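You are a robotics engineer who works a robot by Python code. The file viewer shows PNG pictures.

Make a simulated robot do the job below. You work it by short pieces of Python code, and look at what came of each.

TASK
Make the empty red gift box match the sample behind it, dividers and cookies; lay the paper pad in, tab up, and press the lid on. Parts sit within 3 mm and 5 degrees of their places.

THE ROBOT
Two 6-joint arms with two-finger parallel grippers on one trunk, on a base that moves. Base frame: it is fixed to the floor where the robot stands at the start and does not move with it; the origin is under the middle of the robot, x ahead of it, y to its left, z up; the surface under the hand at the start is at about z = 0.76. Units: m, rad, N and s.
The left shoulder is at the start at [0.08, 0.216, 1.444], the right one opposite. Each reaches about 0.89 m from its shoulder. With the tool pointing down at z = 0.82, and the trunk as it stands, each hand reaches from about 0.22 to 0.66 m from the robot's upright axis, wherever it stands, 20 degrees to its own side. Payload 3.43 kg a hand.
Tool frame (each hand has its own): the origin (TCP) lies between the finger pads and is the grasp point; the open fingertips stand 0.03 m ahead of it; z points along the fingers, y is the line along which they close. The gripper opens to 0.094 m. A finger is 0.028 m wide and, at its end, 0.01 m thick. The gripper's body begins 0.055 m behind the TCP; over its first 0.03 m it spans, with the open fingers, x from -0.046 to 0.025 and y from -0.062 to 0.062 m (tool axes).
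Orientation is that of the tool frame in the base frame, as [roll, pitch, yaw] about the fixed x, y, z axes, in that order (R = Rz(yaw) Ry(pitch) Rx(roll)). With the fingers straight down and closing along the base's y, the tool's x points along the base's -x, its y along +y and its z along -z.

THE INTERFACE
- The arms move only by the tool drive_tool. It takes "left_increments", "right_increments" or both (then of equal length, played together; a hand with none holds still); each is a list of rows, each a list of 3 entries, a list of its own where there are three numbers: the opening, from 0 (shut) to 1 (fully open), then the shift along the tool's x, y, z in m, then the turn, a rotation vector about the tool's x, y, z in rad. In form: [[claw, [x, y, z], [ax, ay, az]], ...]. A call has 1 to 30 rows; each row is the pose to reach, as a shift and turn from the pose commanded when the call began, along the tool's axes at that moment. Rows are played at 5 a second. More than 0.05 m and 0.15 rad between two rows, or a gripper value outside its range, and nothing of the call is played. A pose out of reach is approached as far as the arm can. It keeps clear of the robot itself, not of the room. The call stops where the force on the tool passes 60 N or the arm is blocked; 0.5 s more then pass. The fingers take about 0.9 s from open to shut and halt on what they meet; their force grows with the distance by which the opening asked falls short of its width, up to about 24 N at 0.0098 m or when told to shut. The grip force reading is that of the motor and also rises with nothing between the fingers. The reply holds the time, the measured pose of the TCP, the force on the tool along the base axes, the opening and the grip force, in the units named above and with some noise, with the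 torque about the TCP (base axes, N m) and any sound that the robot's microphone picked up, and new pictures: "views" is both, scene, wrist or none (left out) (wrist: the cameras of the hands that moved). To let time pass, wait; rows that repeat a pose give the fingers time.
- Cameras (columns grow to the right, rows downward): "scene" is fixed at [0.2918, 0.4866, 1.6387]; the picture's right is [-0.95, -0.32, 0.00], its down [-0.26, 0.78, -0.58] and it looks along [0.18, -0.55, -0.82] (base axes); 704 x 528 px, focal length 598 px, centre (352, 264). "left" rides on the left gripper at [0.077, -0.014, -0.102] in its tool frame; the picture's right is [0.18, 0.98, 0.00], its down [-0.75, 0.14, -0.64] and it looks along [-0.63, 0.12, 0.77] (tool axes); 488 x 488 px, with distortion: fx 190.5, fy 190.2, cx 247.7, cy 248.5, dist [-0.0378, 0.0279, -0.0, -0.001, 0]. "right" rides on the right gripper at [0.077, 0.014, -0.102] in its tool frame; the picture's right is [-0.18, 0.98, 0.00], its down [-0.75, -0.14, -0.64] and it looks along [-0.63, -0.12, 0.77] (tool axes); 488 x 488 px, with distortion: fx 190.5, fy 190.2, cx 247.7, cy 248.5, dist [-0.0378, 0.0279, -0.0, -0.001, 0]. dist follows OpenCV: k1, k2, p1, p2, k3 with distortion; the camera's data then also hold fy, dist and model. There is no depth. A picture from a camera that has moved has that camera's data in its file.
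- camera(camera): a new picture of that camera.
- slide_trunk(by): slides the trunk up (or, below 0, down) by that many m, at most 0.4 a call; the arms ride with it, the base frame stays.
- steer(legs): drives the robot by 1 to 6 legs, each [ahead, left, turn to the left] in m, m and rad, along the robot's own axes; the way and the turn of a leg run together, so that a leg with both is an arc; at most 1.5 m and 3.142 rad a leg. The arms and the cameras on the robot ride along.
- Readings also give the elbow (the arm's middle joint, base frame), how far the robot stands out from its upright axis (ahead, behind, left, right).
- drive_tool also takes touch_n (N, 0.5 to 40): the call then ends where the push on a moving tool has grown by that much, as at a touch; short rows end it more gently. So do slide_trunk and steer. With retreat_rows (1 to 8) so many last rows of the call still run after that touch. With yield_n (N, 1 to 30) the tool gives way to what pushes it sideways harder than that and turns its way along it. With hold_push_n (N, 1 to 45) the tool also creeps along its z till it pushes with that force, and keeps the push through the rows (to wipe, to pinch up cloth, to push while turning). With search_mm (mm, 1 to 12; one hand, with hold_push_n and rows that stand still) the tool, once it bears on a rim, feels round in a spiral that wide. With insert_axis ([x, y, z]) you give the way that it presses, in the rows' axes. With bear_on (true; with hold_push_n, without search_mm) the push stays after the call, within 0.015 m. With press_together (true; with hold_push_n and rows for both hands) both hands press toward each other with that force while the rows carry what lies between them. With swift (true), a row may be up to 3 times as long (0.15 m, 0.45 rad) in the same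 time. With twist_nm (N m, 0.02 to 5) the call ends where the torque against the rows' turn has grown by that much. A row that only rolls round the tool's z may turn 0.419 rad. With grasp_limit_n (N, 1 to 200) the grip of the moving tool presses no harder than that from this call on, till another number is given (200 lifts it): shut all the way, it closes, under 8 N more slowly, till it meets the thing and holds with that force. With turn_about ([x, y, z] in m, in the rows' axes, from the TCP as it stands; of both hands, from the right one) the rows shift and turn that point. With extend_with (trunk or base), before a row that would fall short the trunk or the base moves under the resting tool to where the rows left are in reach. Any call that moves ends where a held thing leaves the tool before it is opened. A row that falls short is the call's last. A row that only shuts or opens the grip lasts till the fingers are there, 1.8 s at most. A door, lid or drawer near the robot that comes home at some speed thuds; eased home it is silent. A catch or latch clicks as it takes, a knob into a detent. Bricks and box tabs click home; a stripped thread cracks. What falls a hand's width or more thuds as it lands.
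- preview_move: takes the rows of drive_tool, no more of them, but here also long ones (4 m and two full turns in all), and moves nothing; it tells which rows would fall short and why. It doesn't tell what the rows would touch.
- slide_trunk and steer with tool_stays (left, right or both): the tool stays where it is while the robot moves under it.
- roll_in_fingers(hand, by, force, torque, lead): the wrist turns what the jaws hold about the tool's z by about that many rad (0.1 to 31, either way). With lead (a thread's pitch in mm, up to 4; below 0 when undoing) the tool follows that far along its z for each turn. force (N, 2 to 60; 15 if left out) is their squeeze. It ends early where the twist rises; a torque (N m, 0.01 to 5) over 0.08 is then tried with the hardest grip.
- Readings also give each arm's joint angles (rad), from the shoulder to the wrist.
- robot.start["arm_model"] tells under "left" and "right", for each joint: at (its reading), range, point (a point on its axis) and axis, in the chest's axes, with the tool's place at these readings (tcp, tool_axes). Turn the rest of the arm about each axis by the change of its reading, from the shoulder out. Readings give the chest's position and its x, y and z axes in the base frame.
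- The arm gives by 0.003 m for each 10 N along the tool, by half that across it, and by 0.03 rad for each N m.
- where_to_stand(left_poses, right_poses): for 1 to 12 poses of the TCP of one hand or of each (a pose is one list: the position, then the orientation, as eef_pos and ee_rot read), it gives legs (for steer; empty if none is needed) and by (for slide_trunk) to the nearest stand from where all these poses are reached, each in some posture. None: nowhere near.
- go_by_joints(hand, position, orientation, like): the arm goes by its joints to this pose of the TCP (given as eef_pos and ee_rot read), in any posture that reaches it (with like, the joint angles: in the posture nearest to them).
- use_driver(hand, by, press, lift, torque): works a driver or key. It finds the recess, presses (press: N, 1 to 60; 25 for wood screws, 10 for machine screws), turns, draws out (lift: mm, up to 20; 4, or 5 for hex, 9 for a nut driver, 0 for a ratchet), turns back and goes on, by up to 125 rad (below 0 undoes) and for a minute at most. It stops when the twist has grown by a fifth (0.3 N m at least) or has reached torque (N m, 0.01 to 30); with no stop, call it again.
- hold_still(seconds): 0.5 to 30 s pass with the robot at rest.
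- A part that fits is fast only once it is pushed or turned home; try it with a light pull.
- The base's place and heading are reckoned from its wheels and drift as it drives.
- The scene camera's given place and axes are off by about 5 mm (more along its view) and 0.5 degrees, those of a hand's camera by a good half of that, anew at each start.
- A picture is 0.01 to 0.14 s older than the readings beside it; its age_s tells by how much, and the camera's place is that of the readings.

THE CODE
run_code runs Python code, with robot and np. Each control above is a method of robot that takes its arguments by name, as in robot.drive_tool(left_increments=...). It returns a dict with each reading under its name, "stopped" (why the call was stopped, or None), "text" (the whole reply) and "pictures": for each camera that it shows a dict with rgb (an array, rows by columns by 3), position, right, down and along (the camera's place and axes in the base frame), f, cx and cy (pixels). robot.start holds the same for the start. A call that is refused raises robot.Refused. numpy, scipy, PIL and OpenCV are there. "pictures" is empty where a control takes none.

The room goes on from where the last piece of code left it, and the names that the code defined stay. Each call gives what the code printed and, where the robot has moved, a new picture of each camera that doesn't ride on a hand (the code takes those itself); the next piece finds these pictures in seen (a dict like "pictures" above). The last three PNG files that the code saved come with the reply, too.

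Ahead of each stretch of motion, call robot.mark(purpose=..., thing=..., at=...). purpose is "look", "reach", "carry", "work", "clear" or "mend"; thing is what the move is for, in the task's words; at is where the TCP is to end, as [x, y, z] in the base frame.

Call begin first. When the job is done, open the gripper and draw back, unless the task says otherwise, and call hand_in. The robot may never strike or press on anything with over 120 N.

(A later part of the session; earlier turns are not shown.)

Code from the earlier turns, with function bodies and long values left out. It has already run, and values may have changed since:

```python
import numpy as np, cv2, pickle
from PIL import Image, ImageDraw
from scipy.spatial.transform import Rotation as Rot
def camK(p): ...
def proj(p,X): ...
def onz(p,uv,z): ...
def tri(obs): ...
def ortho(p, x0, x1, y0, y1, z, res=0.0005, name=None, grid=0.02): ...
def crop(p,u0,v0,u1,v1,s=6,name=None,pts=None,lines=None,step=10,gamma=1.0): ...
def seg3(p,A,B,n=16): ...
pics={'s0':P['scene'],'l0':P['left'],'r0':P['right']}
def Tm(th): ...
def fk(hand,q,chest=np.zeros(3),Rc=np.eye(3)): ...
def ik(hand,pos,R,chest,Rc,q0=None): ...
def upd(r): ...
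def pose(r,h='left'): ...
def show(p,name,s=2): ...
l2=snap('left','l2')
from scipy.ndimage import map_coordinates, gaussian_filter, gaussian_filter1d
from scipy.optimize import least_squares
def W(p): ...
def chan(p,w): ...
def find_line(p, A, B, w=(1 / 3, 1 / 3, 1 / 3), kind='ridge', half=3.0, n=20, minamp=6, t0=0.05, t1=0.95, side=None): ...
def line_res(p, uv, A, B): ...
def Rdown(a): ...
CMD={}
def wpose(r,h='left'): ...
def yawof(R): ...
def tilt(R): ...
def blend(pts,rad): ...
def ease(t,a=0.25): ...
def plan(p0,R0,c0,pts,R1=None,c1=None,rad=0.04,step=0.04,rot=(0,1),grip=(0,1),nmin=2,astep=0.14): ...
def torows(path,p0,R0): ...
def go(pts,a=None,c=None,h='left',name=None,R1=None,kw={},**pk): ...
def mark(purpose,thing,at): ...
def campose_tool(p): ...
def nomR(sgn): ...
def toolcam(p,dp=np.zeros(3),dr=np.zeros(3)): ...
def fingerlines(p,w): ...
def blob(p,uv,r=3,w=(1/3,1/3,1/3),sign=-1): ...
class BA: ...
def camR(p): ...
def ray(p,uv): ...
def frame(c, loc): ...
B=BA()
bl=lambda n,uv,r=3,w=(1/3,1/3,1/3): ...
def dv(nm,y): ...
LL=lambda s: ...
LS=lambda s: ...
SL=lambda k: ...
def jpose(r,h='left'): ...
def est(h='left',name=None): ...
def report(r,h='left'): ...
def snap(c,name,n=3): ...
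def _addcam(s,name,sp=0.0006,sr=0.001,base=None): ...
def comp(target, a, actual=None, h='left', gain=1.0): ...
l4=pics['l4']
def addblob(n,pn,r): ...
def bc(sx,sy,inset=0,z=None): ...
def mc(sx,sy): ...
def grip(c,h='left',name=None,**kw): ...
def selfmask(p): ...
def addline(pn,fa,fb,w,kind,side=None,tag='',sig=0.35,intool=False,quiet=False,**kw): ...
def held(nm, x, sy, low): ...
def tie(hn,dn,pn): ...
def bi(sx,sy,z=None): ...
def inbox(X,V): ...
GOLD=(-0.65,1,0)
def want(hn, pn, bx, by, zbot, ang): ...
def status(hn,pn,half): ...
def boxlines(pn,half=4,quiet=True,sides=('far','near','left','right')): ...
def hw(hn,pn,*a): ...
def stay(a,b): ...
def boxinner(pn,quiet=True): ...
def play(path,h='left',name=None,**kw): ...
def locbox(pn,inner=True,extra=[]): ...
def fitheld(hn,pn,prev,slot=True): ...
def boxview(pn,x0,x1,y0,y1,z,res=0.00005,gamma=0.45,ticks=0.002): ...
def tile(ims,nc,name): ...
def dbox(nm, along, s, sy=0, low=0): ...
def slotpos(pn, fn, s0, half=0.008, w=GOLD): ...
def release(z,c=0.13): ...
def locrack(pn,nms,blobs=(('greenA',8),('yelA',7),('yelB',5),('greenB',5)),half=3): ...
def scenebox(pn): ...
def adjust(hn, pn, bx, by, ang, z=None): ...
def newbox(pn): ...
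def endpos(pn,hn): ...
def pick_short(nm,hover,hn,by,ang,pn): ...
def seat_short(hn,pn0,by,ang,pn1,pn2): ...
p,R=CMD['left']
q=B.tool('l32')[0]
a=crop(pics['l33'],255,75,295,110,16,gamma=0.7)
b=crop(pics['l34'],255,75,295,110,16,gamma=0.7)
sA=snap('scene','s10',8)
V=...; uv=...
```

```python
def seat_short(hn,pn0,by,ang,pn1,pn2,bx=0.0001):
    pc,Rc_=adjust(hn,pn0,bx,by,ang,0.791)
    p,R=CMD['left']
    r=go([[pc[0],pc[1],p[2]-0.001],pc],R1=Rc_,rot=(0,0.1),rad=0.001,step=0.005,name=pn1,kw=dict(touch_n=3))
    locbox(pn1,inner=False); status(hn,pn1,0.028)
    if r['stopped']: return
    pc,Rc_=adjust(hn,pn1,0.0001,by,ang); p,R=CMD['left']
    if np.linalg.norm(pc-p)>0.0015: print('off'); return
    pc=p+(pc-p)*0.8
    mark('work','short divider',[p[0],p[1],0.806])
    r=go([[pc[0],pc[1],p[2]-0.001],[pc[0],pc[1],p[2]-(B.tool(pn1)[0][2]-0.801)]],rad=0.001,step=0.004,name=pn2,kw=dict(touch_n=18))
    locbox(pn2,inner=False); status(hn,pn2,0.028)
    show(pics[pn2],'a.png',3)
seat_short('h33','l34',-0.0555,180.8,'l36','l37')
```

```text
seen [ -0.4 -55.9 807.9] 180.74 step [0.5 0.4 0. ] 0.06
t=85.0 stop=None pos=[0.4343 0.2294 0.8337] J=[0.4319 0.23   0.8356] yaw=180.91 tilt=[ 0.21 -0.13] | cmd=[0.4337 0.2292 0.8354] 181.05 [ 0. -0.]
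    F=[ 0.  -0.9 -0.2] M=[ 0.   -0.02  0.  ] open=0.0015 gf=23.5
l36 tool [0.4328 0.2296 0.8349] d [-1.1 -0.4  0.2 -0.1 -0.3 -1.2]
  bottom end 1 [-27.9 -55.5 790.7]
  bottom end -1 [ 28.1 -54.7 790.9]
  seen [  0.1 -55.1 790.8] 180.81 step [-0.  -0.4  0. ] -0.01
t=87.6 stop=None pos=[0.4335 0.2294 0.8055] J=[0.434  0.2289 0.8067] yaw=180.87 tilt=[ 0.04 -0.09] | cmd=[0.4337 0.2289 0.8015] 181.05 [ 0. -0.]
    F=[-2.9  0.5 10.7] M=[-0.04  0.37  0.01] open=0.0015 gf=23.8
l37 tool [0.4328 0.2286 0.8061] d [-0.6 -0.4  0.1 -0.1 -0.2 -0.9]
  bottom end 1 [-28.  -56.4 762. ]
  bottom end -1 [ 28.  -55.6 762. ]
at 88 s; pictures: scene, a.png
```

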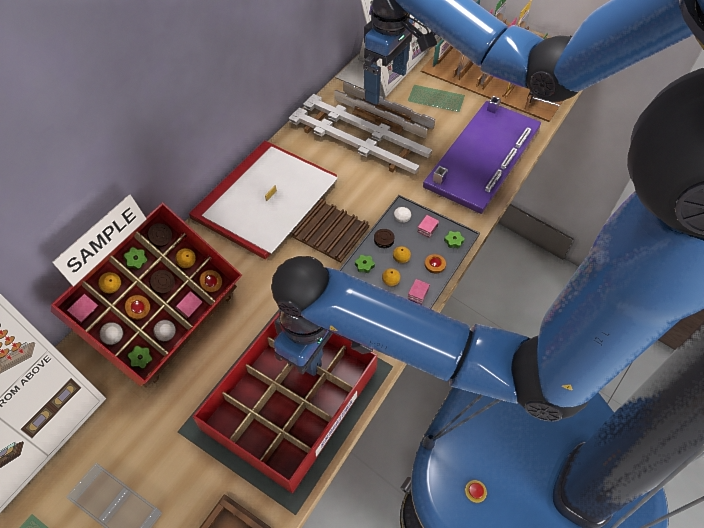

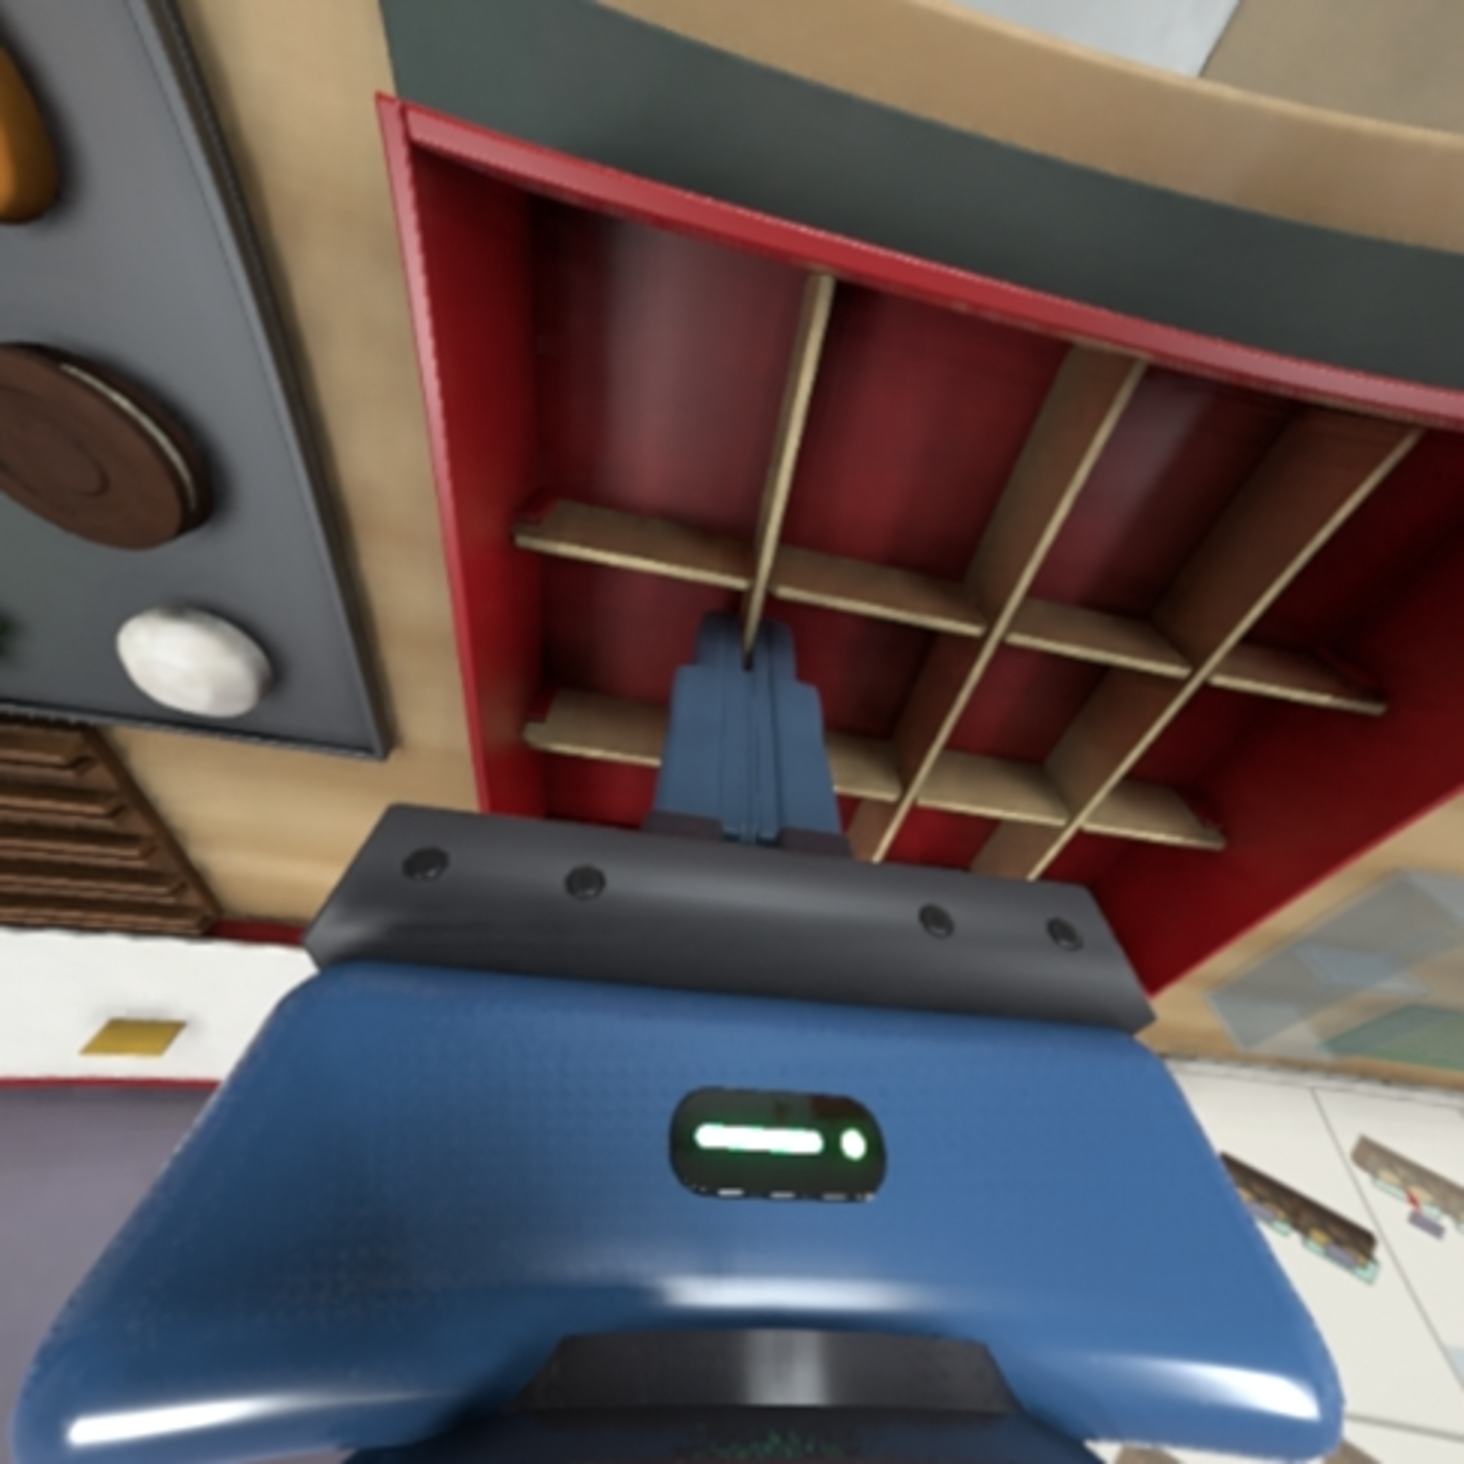

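```python
sA=pics['s3']; c=B.cam('s3')
cr={(1,1):(111,305.3),(1,0):(137,280),(1,-1):(162.3,255.3),(-1,1):(139.3,329.3),(-1,0):(165,303.3),(-1,-1):(189,278.5)}
X=[[sx*0.028,sy*0.0559,0] for (sx,sy) in cr]+[[sx*0.0863,sy*0.1142,0.0224] for sx,sy in((1,1),(1,-1),(-1,-1),(-1,1))]
U=list(cr.values())+[(50.5,304.5),(162,202.3),(241.5,274.5),(143.5,381.5)]
X=np.array(X);U=np.array(U)
f=lambda x:(proj(c,Rot.from_rotvec(x[3:]).apply(X)+x[:3])-U).ravel()
sol=least_squares(f,[0.7,0.285,0.85,0,-0.6,0]); print(sol.x,np.abs(sol.fun).max())
def sampleview(pn,z,res=0.0002):
    c=B.cam(pn); xs=np.arange(0.09,-0.09,-res); ys=np.arange(0.118,-0.118,-res); XX,YY=np.meshgrid(xs,ys,indexing='ij')
    Pw=Rot.from_rotvec(sol.x[3:]).apply(np.stack([XX,YY,np.full_like(XX,z)],-1).reshape(-1,3))+sol.x[:3]
    uv=proj(c,Pw).reshape(XX.shape+(2,)).astype(np.float32)
    I=Image.fromarray(cv2.remap(pics[pn]['rgb'],uv[...,0],uv[...,1],cv2.INTER_CUBIC)); d=ImageDraw.Draw(I)
    for x in(-.056,0,.056):
        for y in(-.084,-.028,.028,.084):
            u,v=(0.118-y)/res,(0.09-x)/res; d.line([u-5,v,u+5,v],fill=(0,255,255)); d.line([u,v-5,u,v+5],fill=(0,255,255))
    return I
sampleview('s3',-0.013).save('a.png')
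ortho(B.cam('l22'),0.33,0.51,-0.16,0.12,0.773,0.0002,'b.png',0.02)
ortho(B.cam('s7'),0.33,0.51,-0.16,0.12,0.773,0.0002,'c.png',0.02)
```

```text
[ 0.6976  0.2839  0.8398 -0.0194 -0.5221 -0.0081] 0.473542328874089
at 88 s; pictures: a.png, b.png, c.png
```

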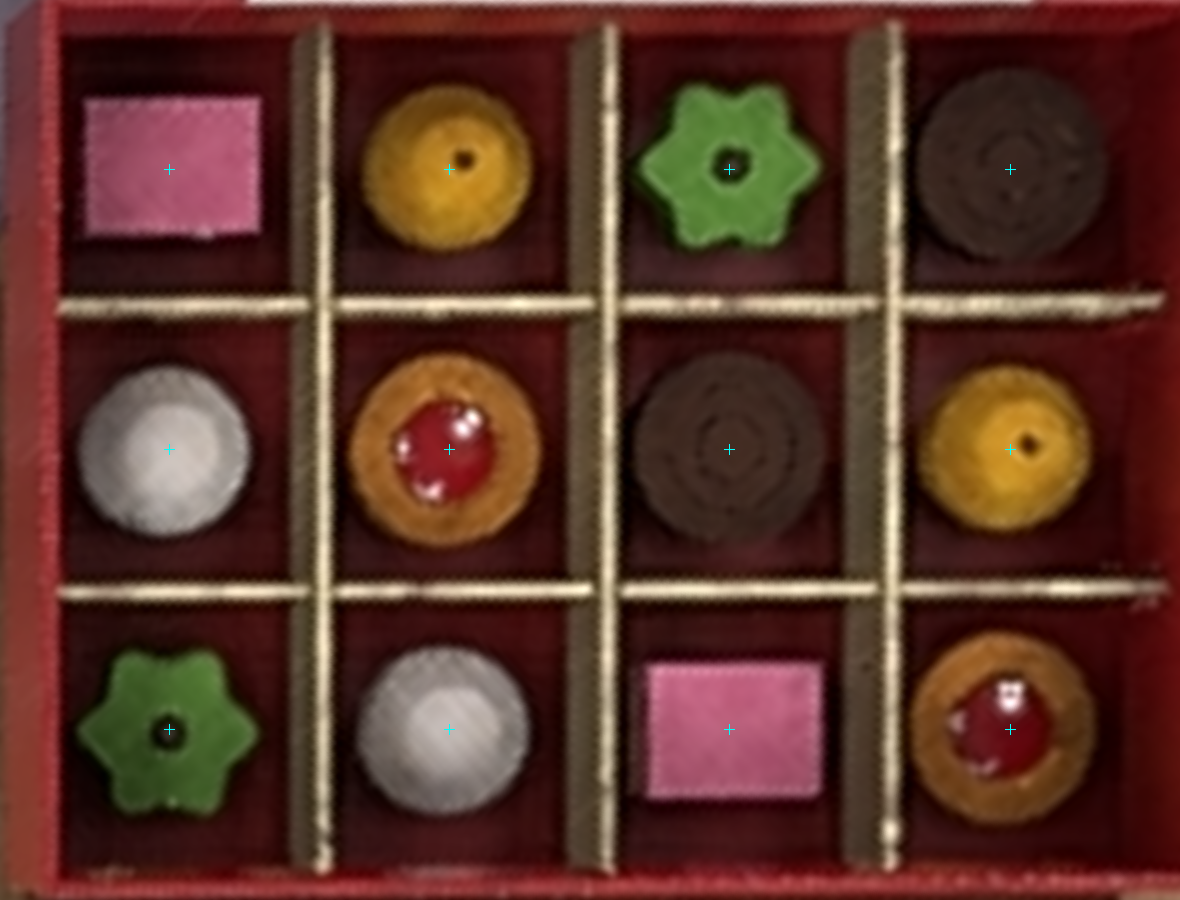

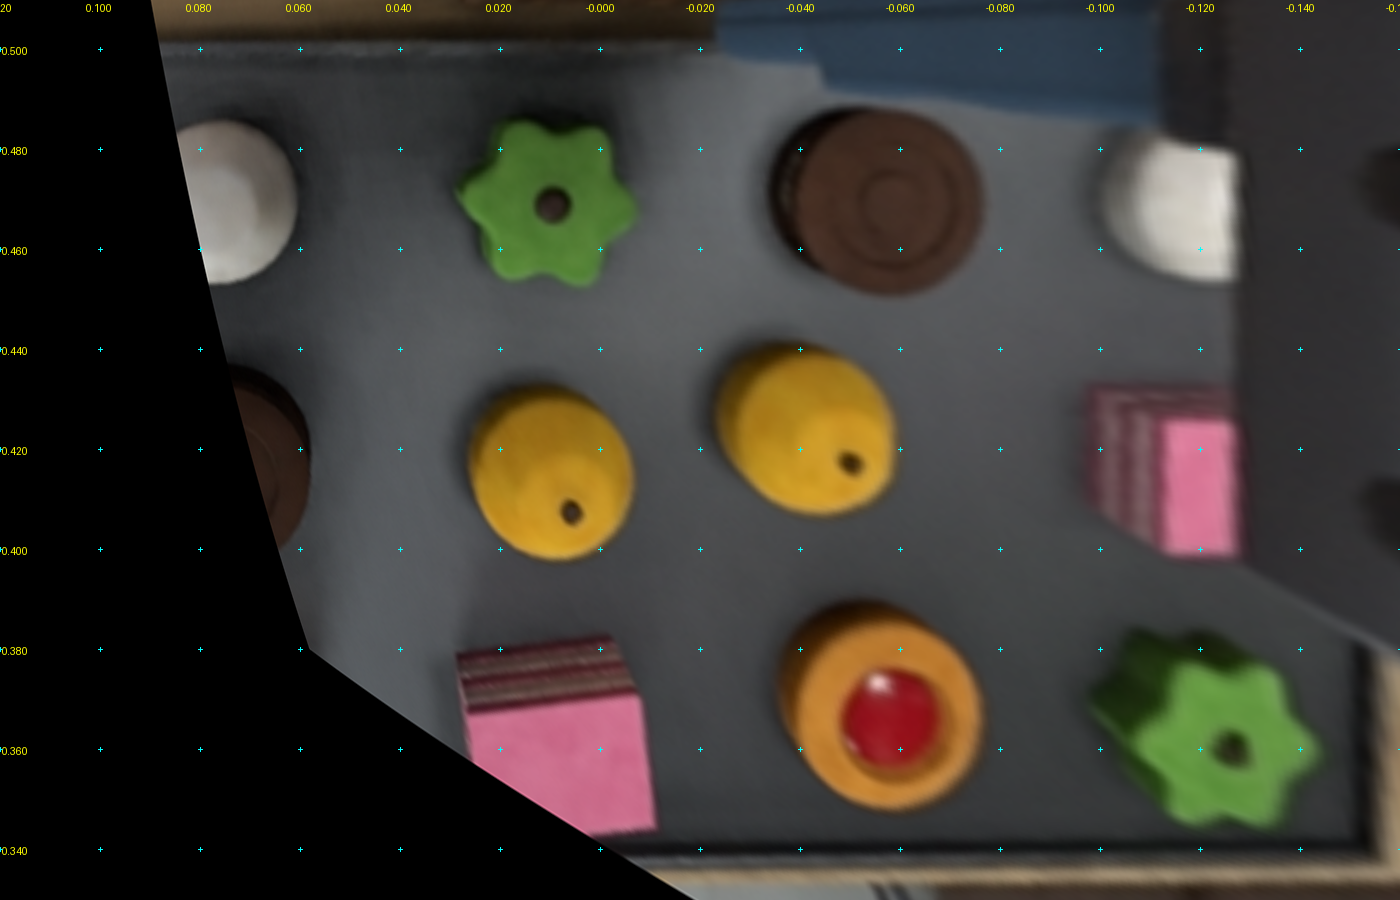

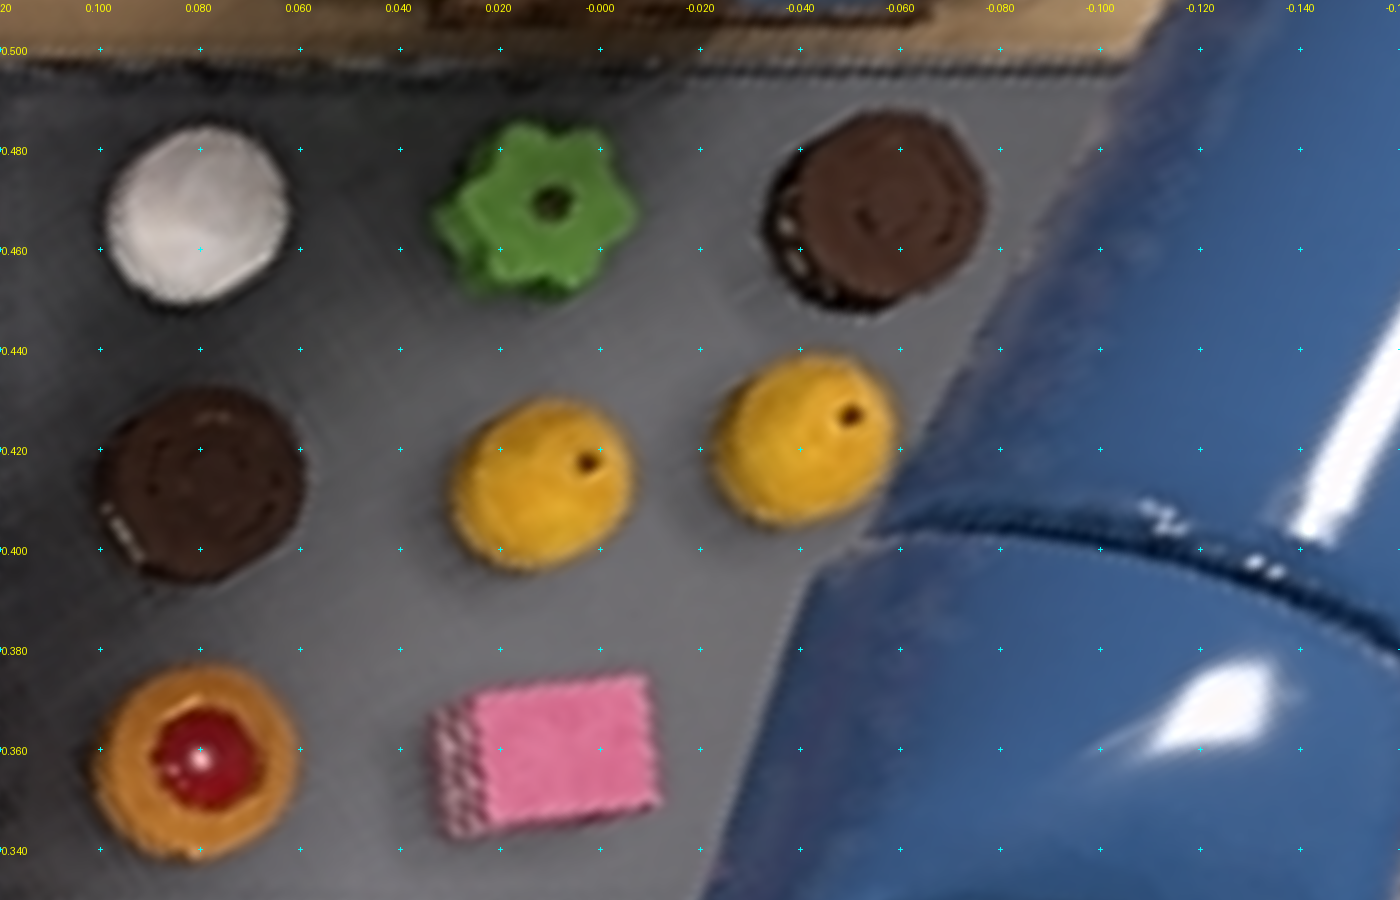

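```python
def fingerbox(c,q,R,w,s,hw_,t,z0,z1):
    L=[]; P8=lambda x,y,z:q+R@np.array([x,s*(w/2+y),z])
    for z in(z0,z1):
        pts=[P8(-hw_,0,z),P8(hw_,0,z),P8(hw_,t,z),P8(-hw_,t,z),P8(-hw_,0,z)]; L.append(proj(c,np.array(pts)))
    for x in(-hw_,hw_):
        for y in(0,t): L.append(proj(c,np.array([P8(x,y,z0),P8(x,y,z1)])))
    return L
def fingers(c,q,R,w):
    L=[]
    for s in(-1,1): L+=fingerbox(c,q,R,w,s,0.012,0.010,0.030,0.010)+fingerbox(c,q,R,w,s,0.014,0.015,0.010,-0.03)
    return L
q,R=B.tool('l1'); a=crop(pics['s1'],220,160,310,240,8,lines=fingers(B.cam('s1'),q,R,0.0938),gamma=0.6); a0=crop(pics['s1'],220,160,310,240,8,gamma=0.6)
q,R=B.tool('l0'); b=crop(pics['s0'],180,295,270,375,8,lines=fingers(B.cam('s0'),q,R,0.0938),gamma=0.6); b0=crop(pics['s0'],180,295,270,375,8,gamma=0.6)
tile([a,a0,b,b0],2,'a.png')
ct=B.cam('l2',None,True); crop(l2,105,180,375,300,5,'b.png',lines=fingers(ct,np.zeros(3),np.eye(3),0.0938),gamma=0.6)
ct=B.cam('l4',None,True); crop(l4,195,190,305,290,11,'c.png',lines=fingers(ct,np.zeros(3),np.eye(3),0.0119),gamma=0.6)
```

```text
at 88 s; pictures: a.png, b.png, c.png
```

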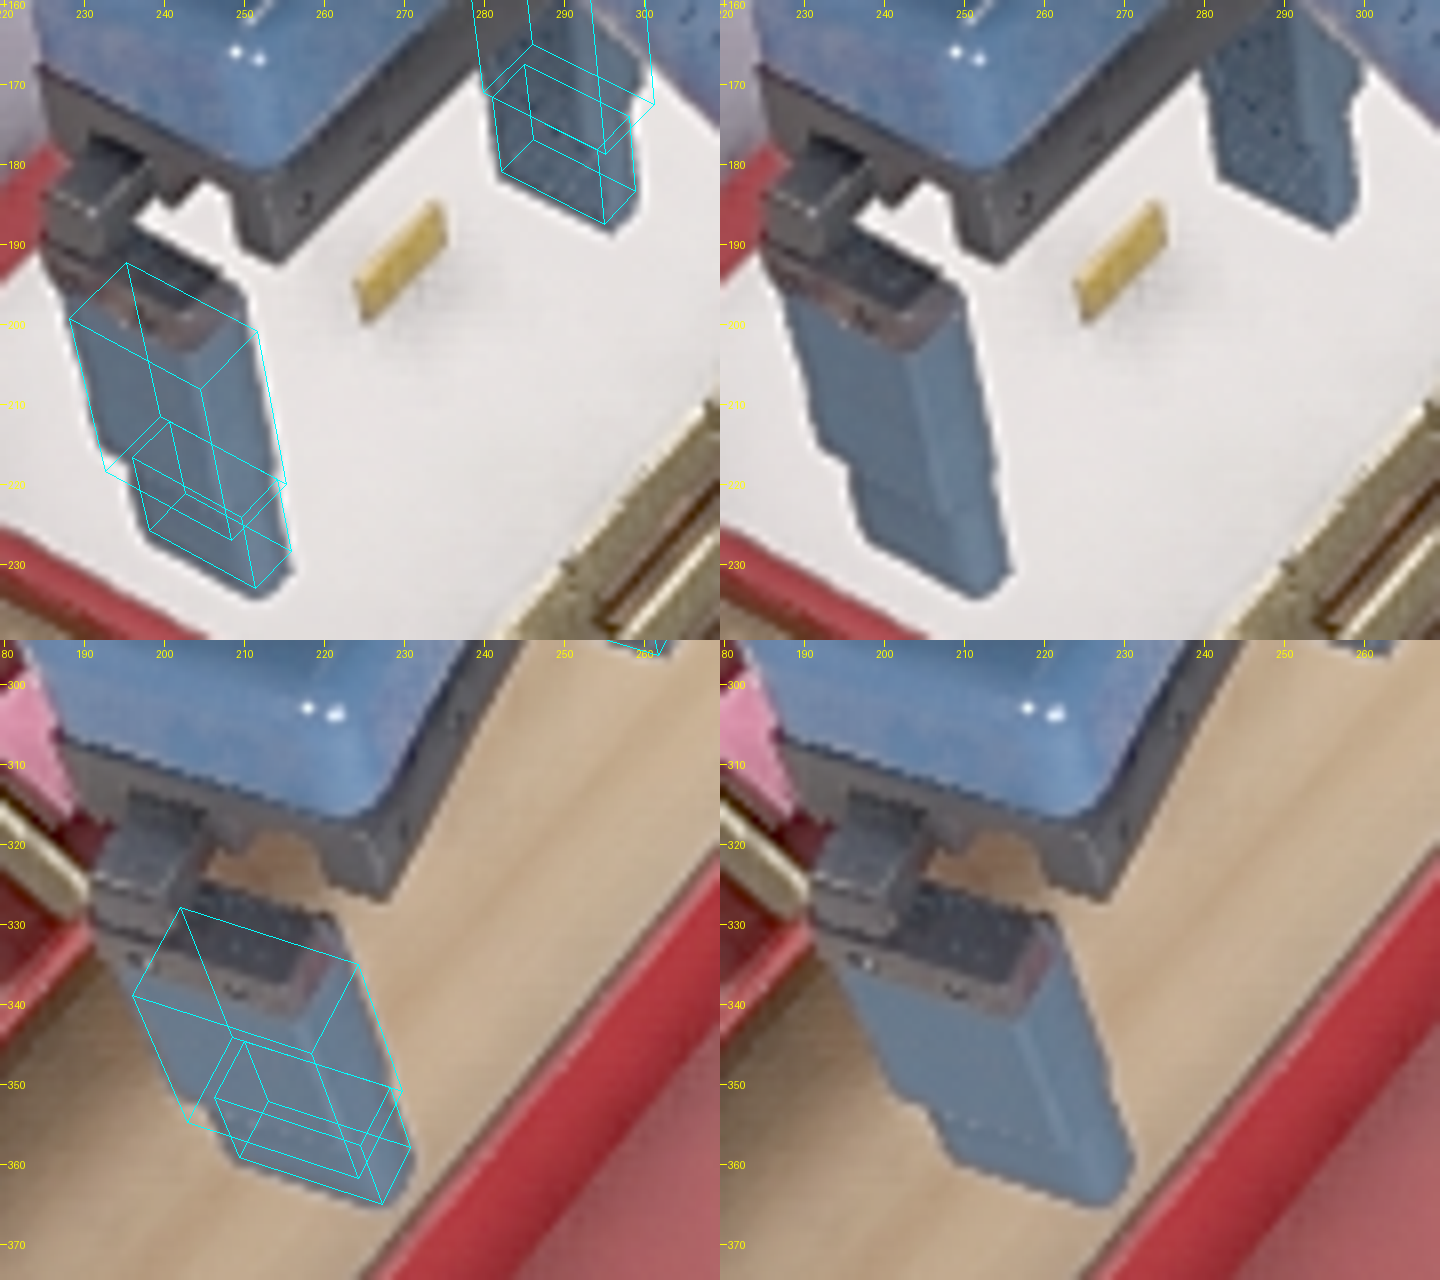

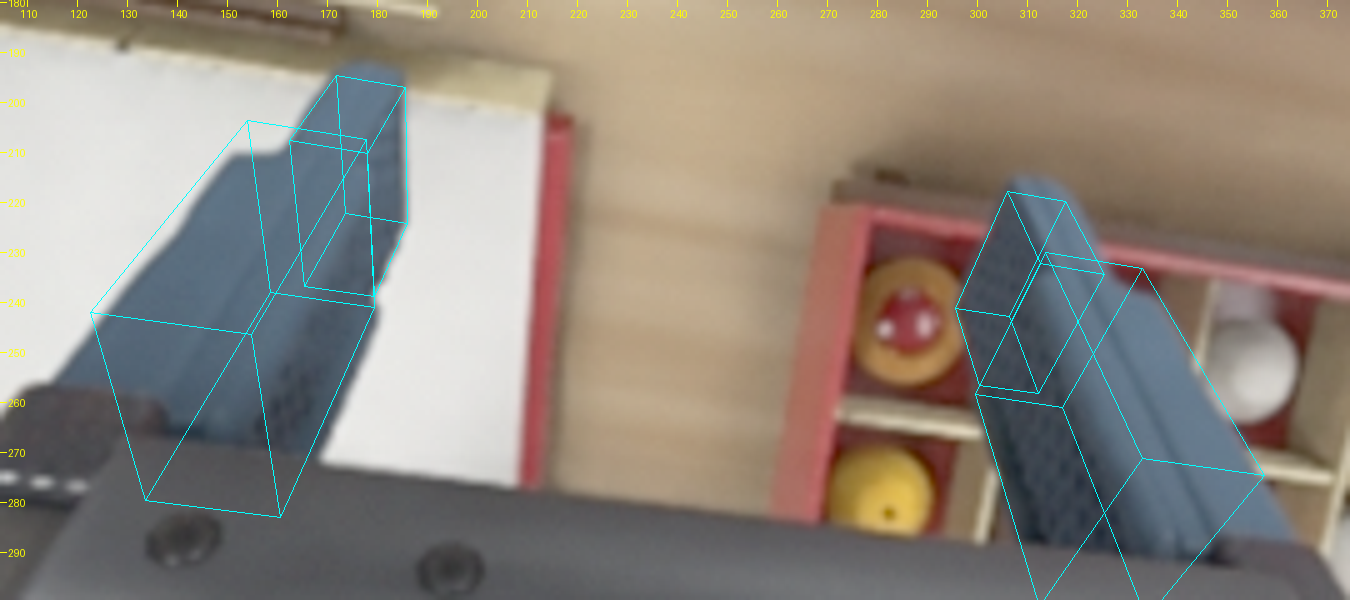

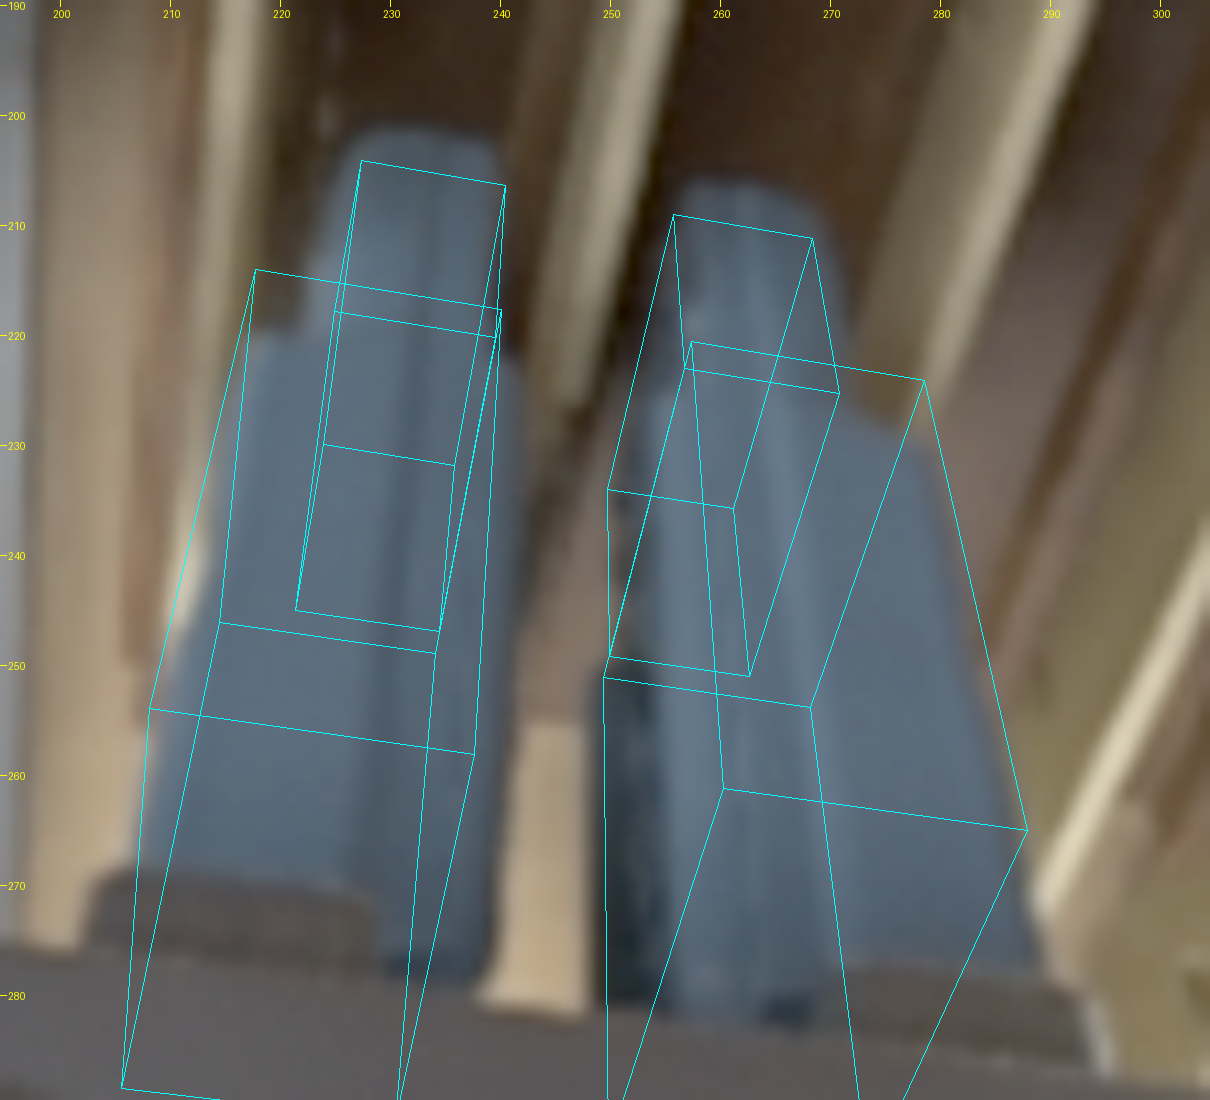

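```python
lib7=r'''
from scipy.spatial import ConvexHull
# shapes: rings (radius, height above its foot)
SH={'choc':[0.019,0.0125],'jam':[0.0185,0.011],'yel':[0.0165,0.012,0.009,0.022],'white':[0.0168,0.010,0.009,0.018],'green':[0.0185,0.0125],'pink':[0.0135,0.0175,0.015]}
def outline(kind,sh,c,cam):
    # 3D points on the silhouette (or, for wafer and flower, on the edge of the top face); c = x,y,zfoot,yaw
    if kind=='pink':
        t=np.linspace(-.8,.8,8); o=np.ones(8)
        P=np.r_[np.c_[o,t],np.c_[-t,o],np.c_[-o,-t],np.c_[t,-o]]*[sh[0],sh[1]]
        N=np.r_[np.c_[o,0*o],np.c_[0*o,o],np.c_[-o,0*o],np.c_[0*o,-o]]
        z=np.full(len(P),sh[2])
    elif kind=='green':
        a=np.radians(np.arange(0,360,5.)); u=np.abs(((np.degrees(a)-90+30)%60)-30)/30
        r=sh[0]*(1-0.185*np.sin(u*np.pi/2)**1.5); P=np.c_[r*np.cos(a),r*np.sin(a)]
        tg=np.roll(P,-1,0)-np.roll(P,1,0); N=np.c_[tg[:,1],-tg[:,0]]; N/=np.linalg.norm(N,axis=1,keepdims=True); z=np.full(len(P),sh[1])
    else:
        a=np.radians(np.arange(0,360,7.5)); N=np.c_[np.cos(a),np.sin(a)]
        rings=[(sh[0],0.0005),(sh[0],sh[1])]+([(sh[2],sh[3])] if len(sh)>2 else [])
        Q=np.array([np.c_[c[0]+r*N[:,0],c[1]+r*N[:,1],np.full(len(a),c[2]+h)] for r,h in rings])
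        C=cam['position']; zr=c[2]+sh[1]; G=C[:2]+(Q[...,:2]-C[:2])*((C[2]-zr)/(C[2]-Q[...,2]))[...,None]
        k=np.argmax((G*N).sum(-1),0); X=Q[k,np.arange(len(a))]
        return X,np.c_[N,0*a]
    ca,sa=np.cos(c[3]),np.sin(c[3]); M=np.array([[ca,sa],[-sa,ca]])
    return np.c_[P@M+c[:2],c[2]+z],np.c_[N@M,0*z]
FEAT={'choc':(1,-1,-0.6),'jam':(1,0.3,-1.3),'yel':(0.5,0.7,-1.2),'white':(.33,.33,.33),'green':(-0.6,1.2,-0.6),'pink':(0.7,0,0.3)}
def edges(kind,sh,c,cam,half=3,hide=None,w=None):
    X,N=outline(kind,sh,c,cam); uv=proj(cam,X)
    tg=proj(cam,X+1e-4*np.c_[-N[:,1],N[:,0],N[:,2]])-uv; nm=np.c_[tg[:,1],-tg[:,0]]; nm/=np.linalg.norm(nm,axis=1,keepdims=True)
    nm*=np.sign(((proj(cam,X+1e-4*N)-uv)*nm).sum(1))[:,None]
    s=np.arange(-half-2,half+2.01,0.1); rgb=cam['rgb'].astype(float); H,Wd=rgb.shape[:2]; out=[]
    for i in range(len(X)):
        if not(5<uv[i,0]<Wd-6 and 5<uv[i,1]<H-6): continue
        if 'mask' in cam and cam['mask'][int(uv[i,1]+.5),int(uv[i,0]+.5)]: continue
        if hide is not None and hide(X[i],cam): continue
        q=uv[i]+np.outer(s,nm[i]); pr=np.stack([map_coordinates(rgb[...,k],[q[:,1],q[:,0]],order=1,mode='nearest') for k in range(3)],1)
        g=gaussian_filter1d(pr,6,axis=0,order=1,mode='nearest')*20
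        g=np.linalg.norm(g,axis=1) if (w is None and kind=='choc') else -g@np.array(FEAT[kind] if w is None else w)
        j=np.argmax(np.where(np.abs(s)<=half,g,-1e9))
        if g[j]<8 or abs(s[j])>half-.15: continue
        out.append((i,uv[i]+s[j]*nm[i],nm[i]))
    return out
def fitcookie(kind,c,cams,free=(0,1),shfree=(),halves=(4,2.5,2),hide=None,w=None,sh=None):
    c=np.array(c,float); sh=np.array(SH[kind] if sh is None else sh,float); free=list(free); shfree=list(shfree)
    for half in halves:
        E=[edges(kind,sh,c,cam,half if cam['f']<300 else min(half,2),hide,w) for cam in cams]
        def f(x):
            c2=c.copy(); s2=sh.copy(); c2[free]=x[:len(free)]; s2[shfree]=x[len(free):]; r=[]
            for cam,e in zip(cams,E):
                if not e: continue
                uv=proj(cam,outline(kind,s2,c2,cam)[0])[[k[0] for k in e]]
                r.append(((uv-np.array([k[1] for k in e]))*np.array([k[2] for k in e])).sum(1))
            return np.concatenate(r+[(x-x0)/np.where(np.array(free+[0]*len(shfree))==3,0.3,0.01)])
        x0=np.r_[c[free],sh[shfree]]
        so=least_squares(f,x0,loss='cauchy',f_scale=0.5,x_scale=0.001); c[free]=so.x[:len(free)]; sh[shfree]=so.x[len(free):]
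    return c,sh,np.median(np.abs(so.fun)),[len(e) for e in E]
def cookiecrop(kind,c,cam,size=280,sh=None,gamma=0.7):
    X,_=outline(kind,SH[kind] if sh is None else sh,c,cam); uv=proj(cam,X); m=uv.mean(0); h=int(max(np.ptp(uv,axis=0))*0.75)+2
    M=np.array([[size/(2*h),0,size/2-m[0]*size/(2*h)],[0,size/(2*h),size/2-m[1]*size/(2*h)]])
    im=cv2.warpAffine(cam['rgb'],M,(size,size),flags=cv2.INTER_CUBIC); I=Image.fromarray((255*(im/255.)**gamma).astype(np.uint8)); d=ImageDraw.Draw(I)
    for q in uv: x,y=M@np.r_[q,1]; d.ellipse([x-1,y-1,x+1,y+1],fill=(0,255,255))
    return I
'''
open('lib7.py','w').write(lib7); exec(lib7)
ZT=0.7605
for n in('l1','l2','l3','l4','l14','l15'):
    if 'mask' not in pics[n]: pics[n]['mask']=selfmask(pics[n])
B.addcam('s10')
CK={'whiteA':('white',[0.468,0.079,ZT,0],['l1','l2','l33','l37','s7']),'greenA':('green',[0.4693,0.0096,ZT,-0.098],['l3','l4','l22','l23','s7']),
'chocB':('choc',[0.4695,-0.058,ZT,0],['l3','l4','l22','l28','s7']),'whiteB':('white',[0.470,-0.119,ZT,0],['l3','l14','s10']),
'chocA':('choc',[0.414,0.078,ZT,0],['l33','l37','l36','s7']),'yelA':('yel',[0.415,0.010,ZT,0],['l3','l4','l22','l23','s7']),'yelB':('yel',[0.424,-0.042,ZT,0],['l3','l4','l22','l23','s10']),
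'pinkB':('pink',[0.4145,-0.126,ZT,0.0],['l3','l14','s10']),'jamA':('jam',[0.358,0.079,ZT,0],['l33','l34','s7']),'pinkA':('pink',[0.359,0.009,ZT,0.096],['l3','l22','s7']),
'jamB':('jam',[0.367,-0.058,ZT,0],['l3','l4','l22','l23','s10']),'greenB':('green',[0.360,-0.126,ZT,0.0],['l3','l4','l22','l23','s10'])}
ims=[]; CP={}
for k,(kind,c,vs) in CK.items():
    cams=[B.cam(n) for n in vs]
    c,sh,e,n=fitcookie(kind,c,cams,free=(0,1,3) if kind in('pink','green') else (0,1),shfree=range(len(SH[kind])))
    CP[k]=(kind,c,sh); print(k,(c[:2]*1000).round(1),np.degrees(c[3]).round(1),(sh*1000).round(1),round(e,2),n)
    ims+=[cookiecrop(kind,c,cams[i],240,sh) for i in(0,1,-1)]
tile(ims,6,'a.png')
```

```text
whiteA [468.9  77.6] 0.0 [15.8 10.6  9.2 17.1] 0.2 [48, 48, 39, 32, 48]
greenA [469.    9.6] -5.3 [17.9 10.8] 0.21 [72, 71, 71, 68, 61]
chocB [469.2 -58.8] 0.0 [18.7 12. ] 0.1 [48, 48, 30, 48, 48]
whiteB [ 469.3 -127.1] 0.0 [15.3 10.9  9.7 16.3] 0.11 [34, 36, 35]
chocA [414.4  77.4] 0.0 [18.8 12. ] 0.19 [40, 23, 37, 48]
yelA [412.2   8.4] 0.0 [15.4 10.4  8.6 19.5] 0.31 [40, 35, 43, 39, 48]
yelB [421.  -44.9] 0.0 [15.3 10.1  7.2 20.3] 0.26 [41, 48, 43, 45, 48]
pinkB [ 414.6 -126.9] 0.2 [13.2 17.1 15.9] 0.1 [32, 32, 32]
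jamA [358.9  77.3] 0.0 [18.3  9. ] 0.2 [30, 28, 48]
pinkA [359.4   9.2] 6.9 [13.1 17.2 16.3] 0.09 [20, 20, 32]
jamB [362.7 -60.9] 0.0 [18.2  8.8] 0.19 [30, 37, 38, 48, 45]
greenB [ 359.5 -126.8] -1.7 [18. 11.] 0.19 [72, 72, 72, 72, 72]
at 88 s; pictures: a.png
```

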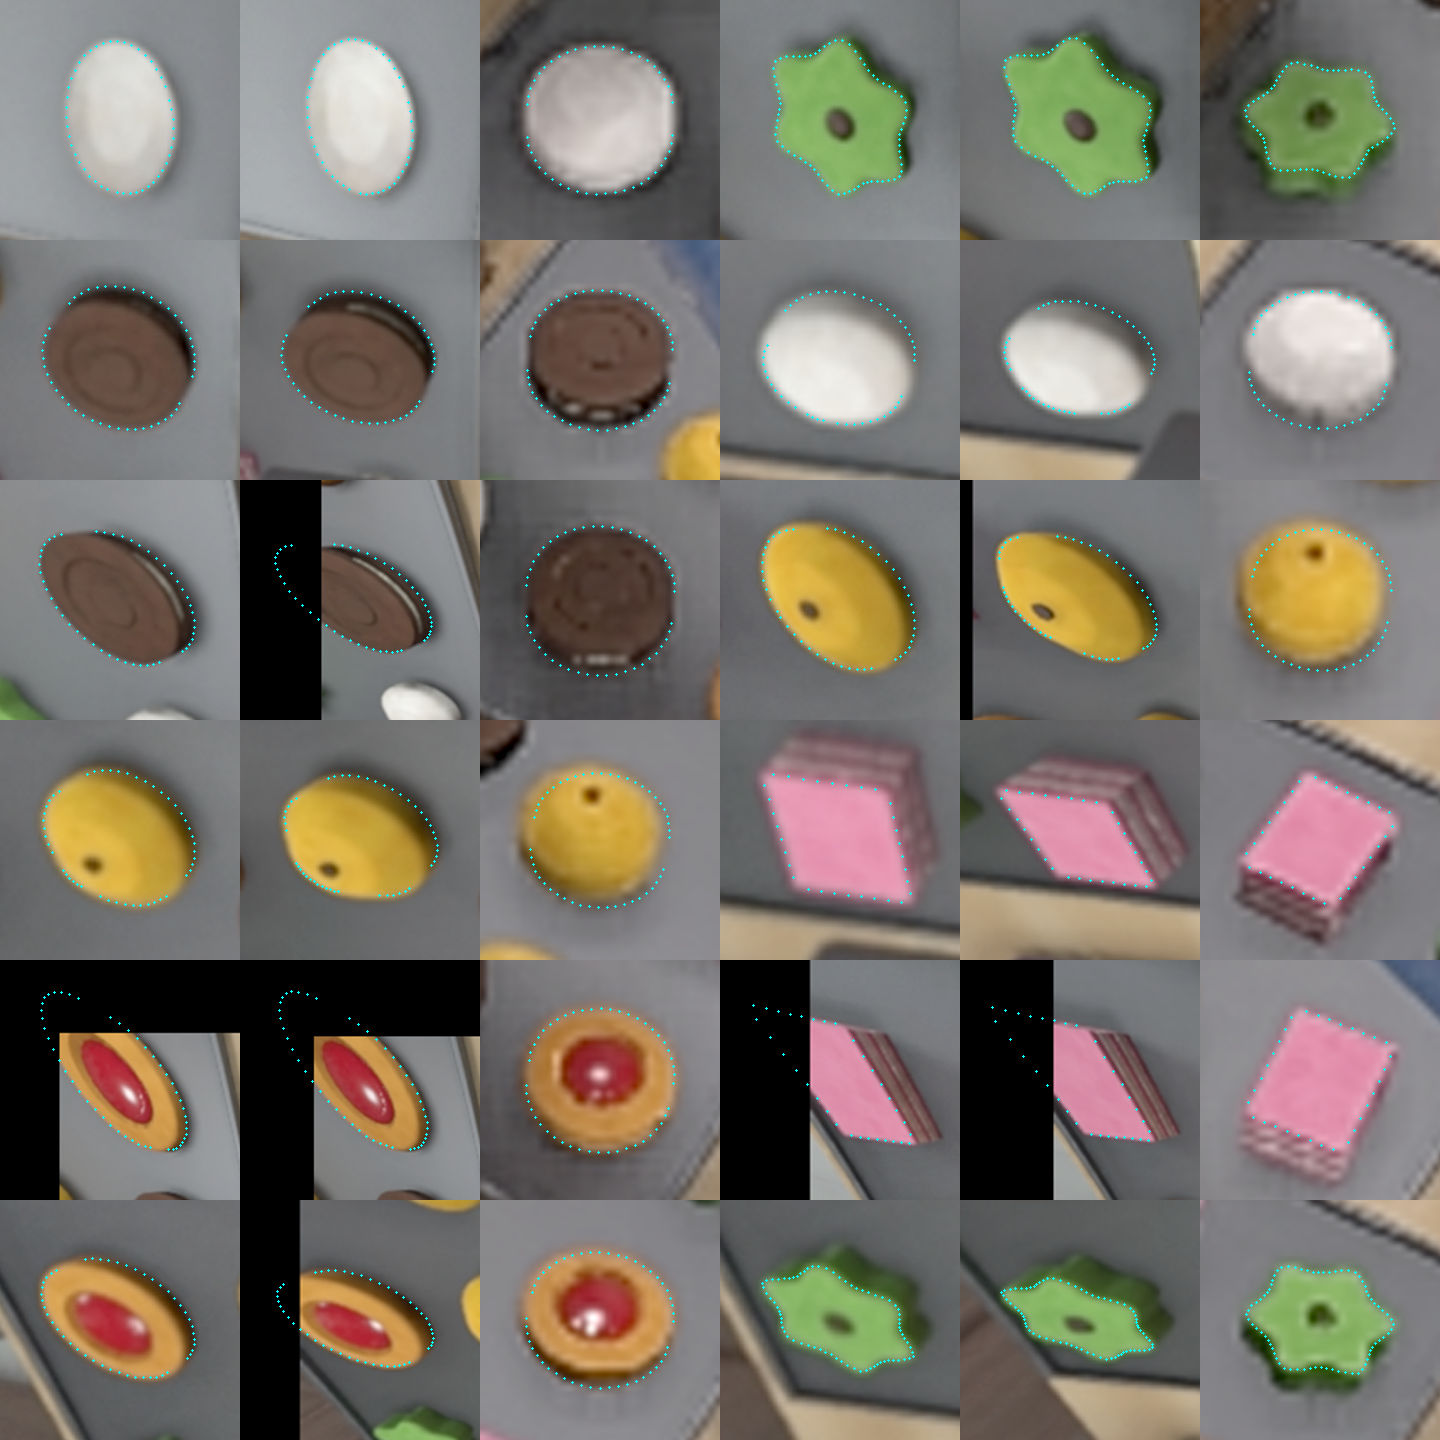

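```python
_outline=outline
def outline(kind,sh,c,cam):
    if kind.endswith('top'):
        a=np.radians(np.arange(0,360,7.5)); N=np.c_[np.cos(a),np.sin(a),0*a]
        return N*sh[0]+[c[0],c[1],c[2]+sh[1]],N
    return _outline(kind,sh,c,cam)
SH['jamtop']=[0.018,0.0105]; FEAT['jamtop']=(1,0.6,-1.0)
for k,c0,vs in(('jamB',[0.365,-0.059,ZT,0],['l3','l4','l22','l23','s10']),('jamA',[0.359,0.0773,ZT,0],['l33','l34','s7'])):
    c,sh,e,n=fitcookie('jamtop',c0,[B.cam(n) for n in vs],shfree=(0,1)); print(k,c,sh,e,n); CP[k]=('jam',c,sh)
B.show('yelA','yelB','greenA','greenB')
a=crop(pics['l37'],60,160,150,270,7,gamma=0.7); b=crop(pics['l14'],0,220,130,290,5,gamma=0.7)
c37,c14=B.cam('l37'),B.cam('l14')
tile([a,b],2,'a.png')
tile([ortho(B.cam(n),0.47,0.52,0.09,0.14,0.762,0.00012,None,0.01) for n in('l1','l2','l33','l37','l29','s7')],3,'b.png')
```

```text
jamB [ 0.3636 -0.0603  0.7605  0.    ] [0.0189 0.0088] 0.10520506160574408 [48, 33, 48, 48, 48]
jamA [0.3589 0.0773 0.7605 0.    ] [0.0188 0.0081] 0.18802455426486275 [27, 27, 48]
yelA [414.4   9.2 783.8] +- [0.5 0.5 1.1]
yelB [423.3 -43.1 783.6] +- [0.5 0.6 1.1]
greenA [469.5   9.4 772.7] +- [0.4 0.4 1. ]
greenB [ 359.8 -126.7  773. ] +- [0.7 0.8 1.1]
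at 88 s; pictures: a.png, b.png
```

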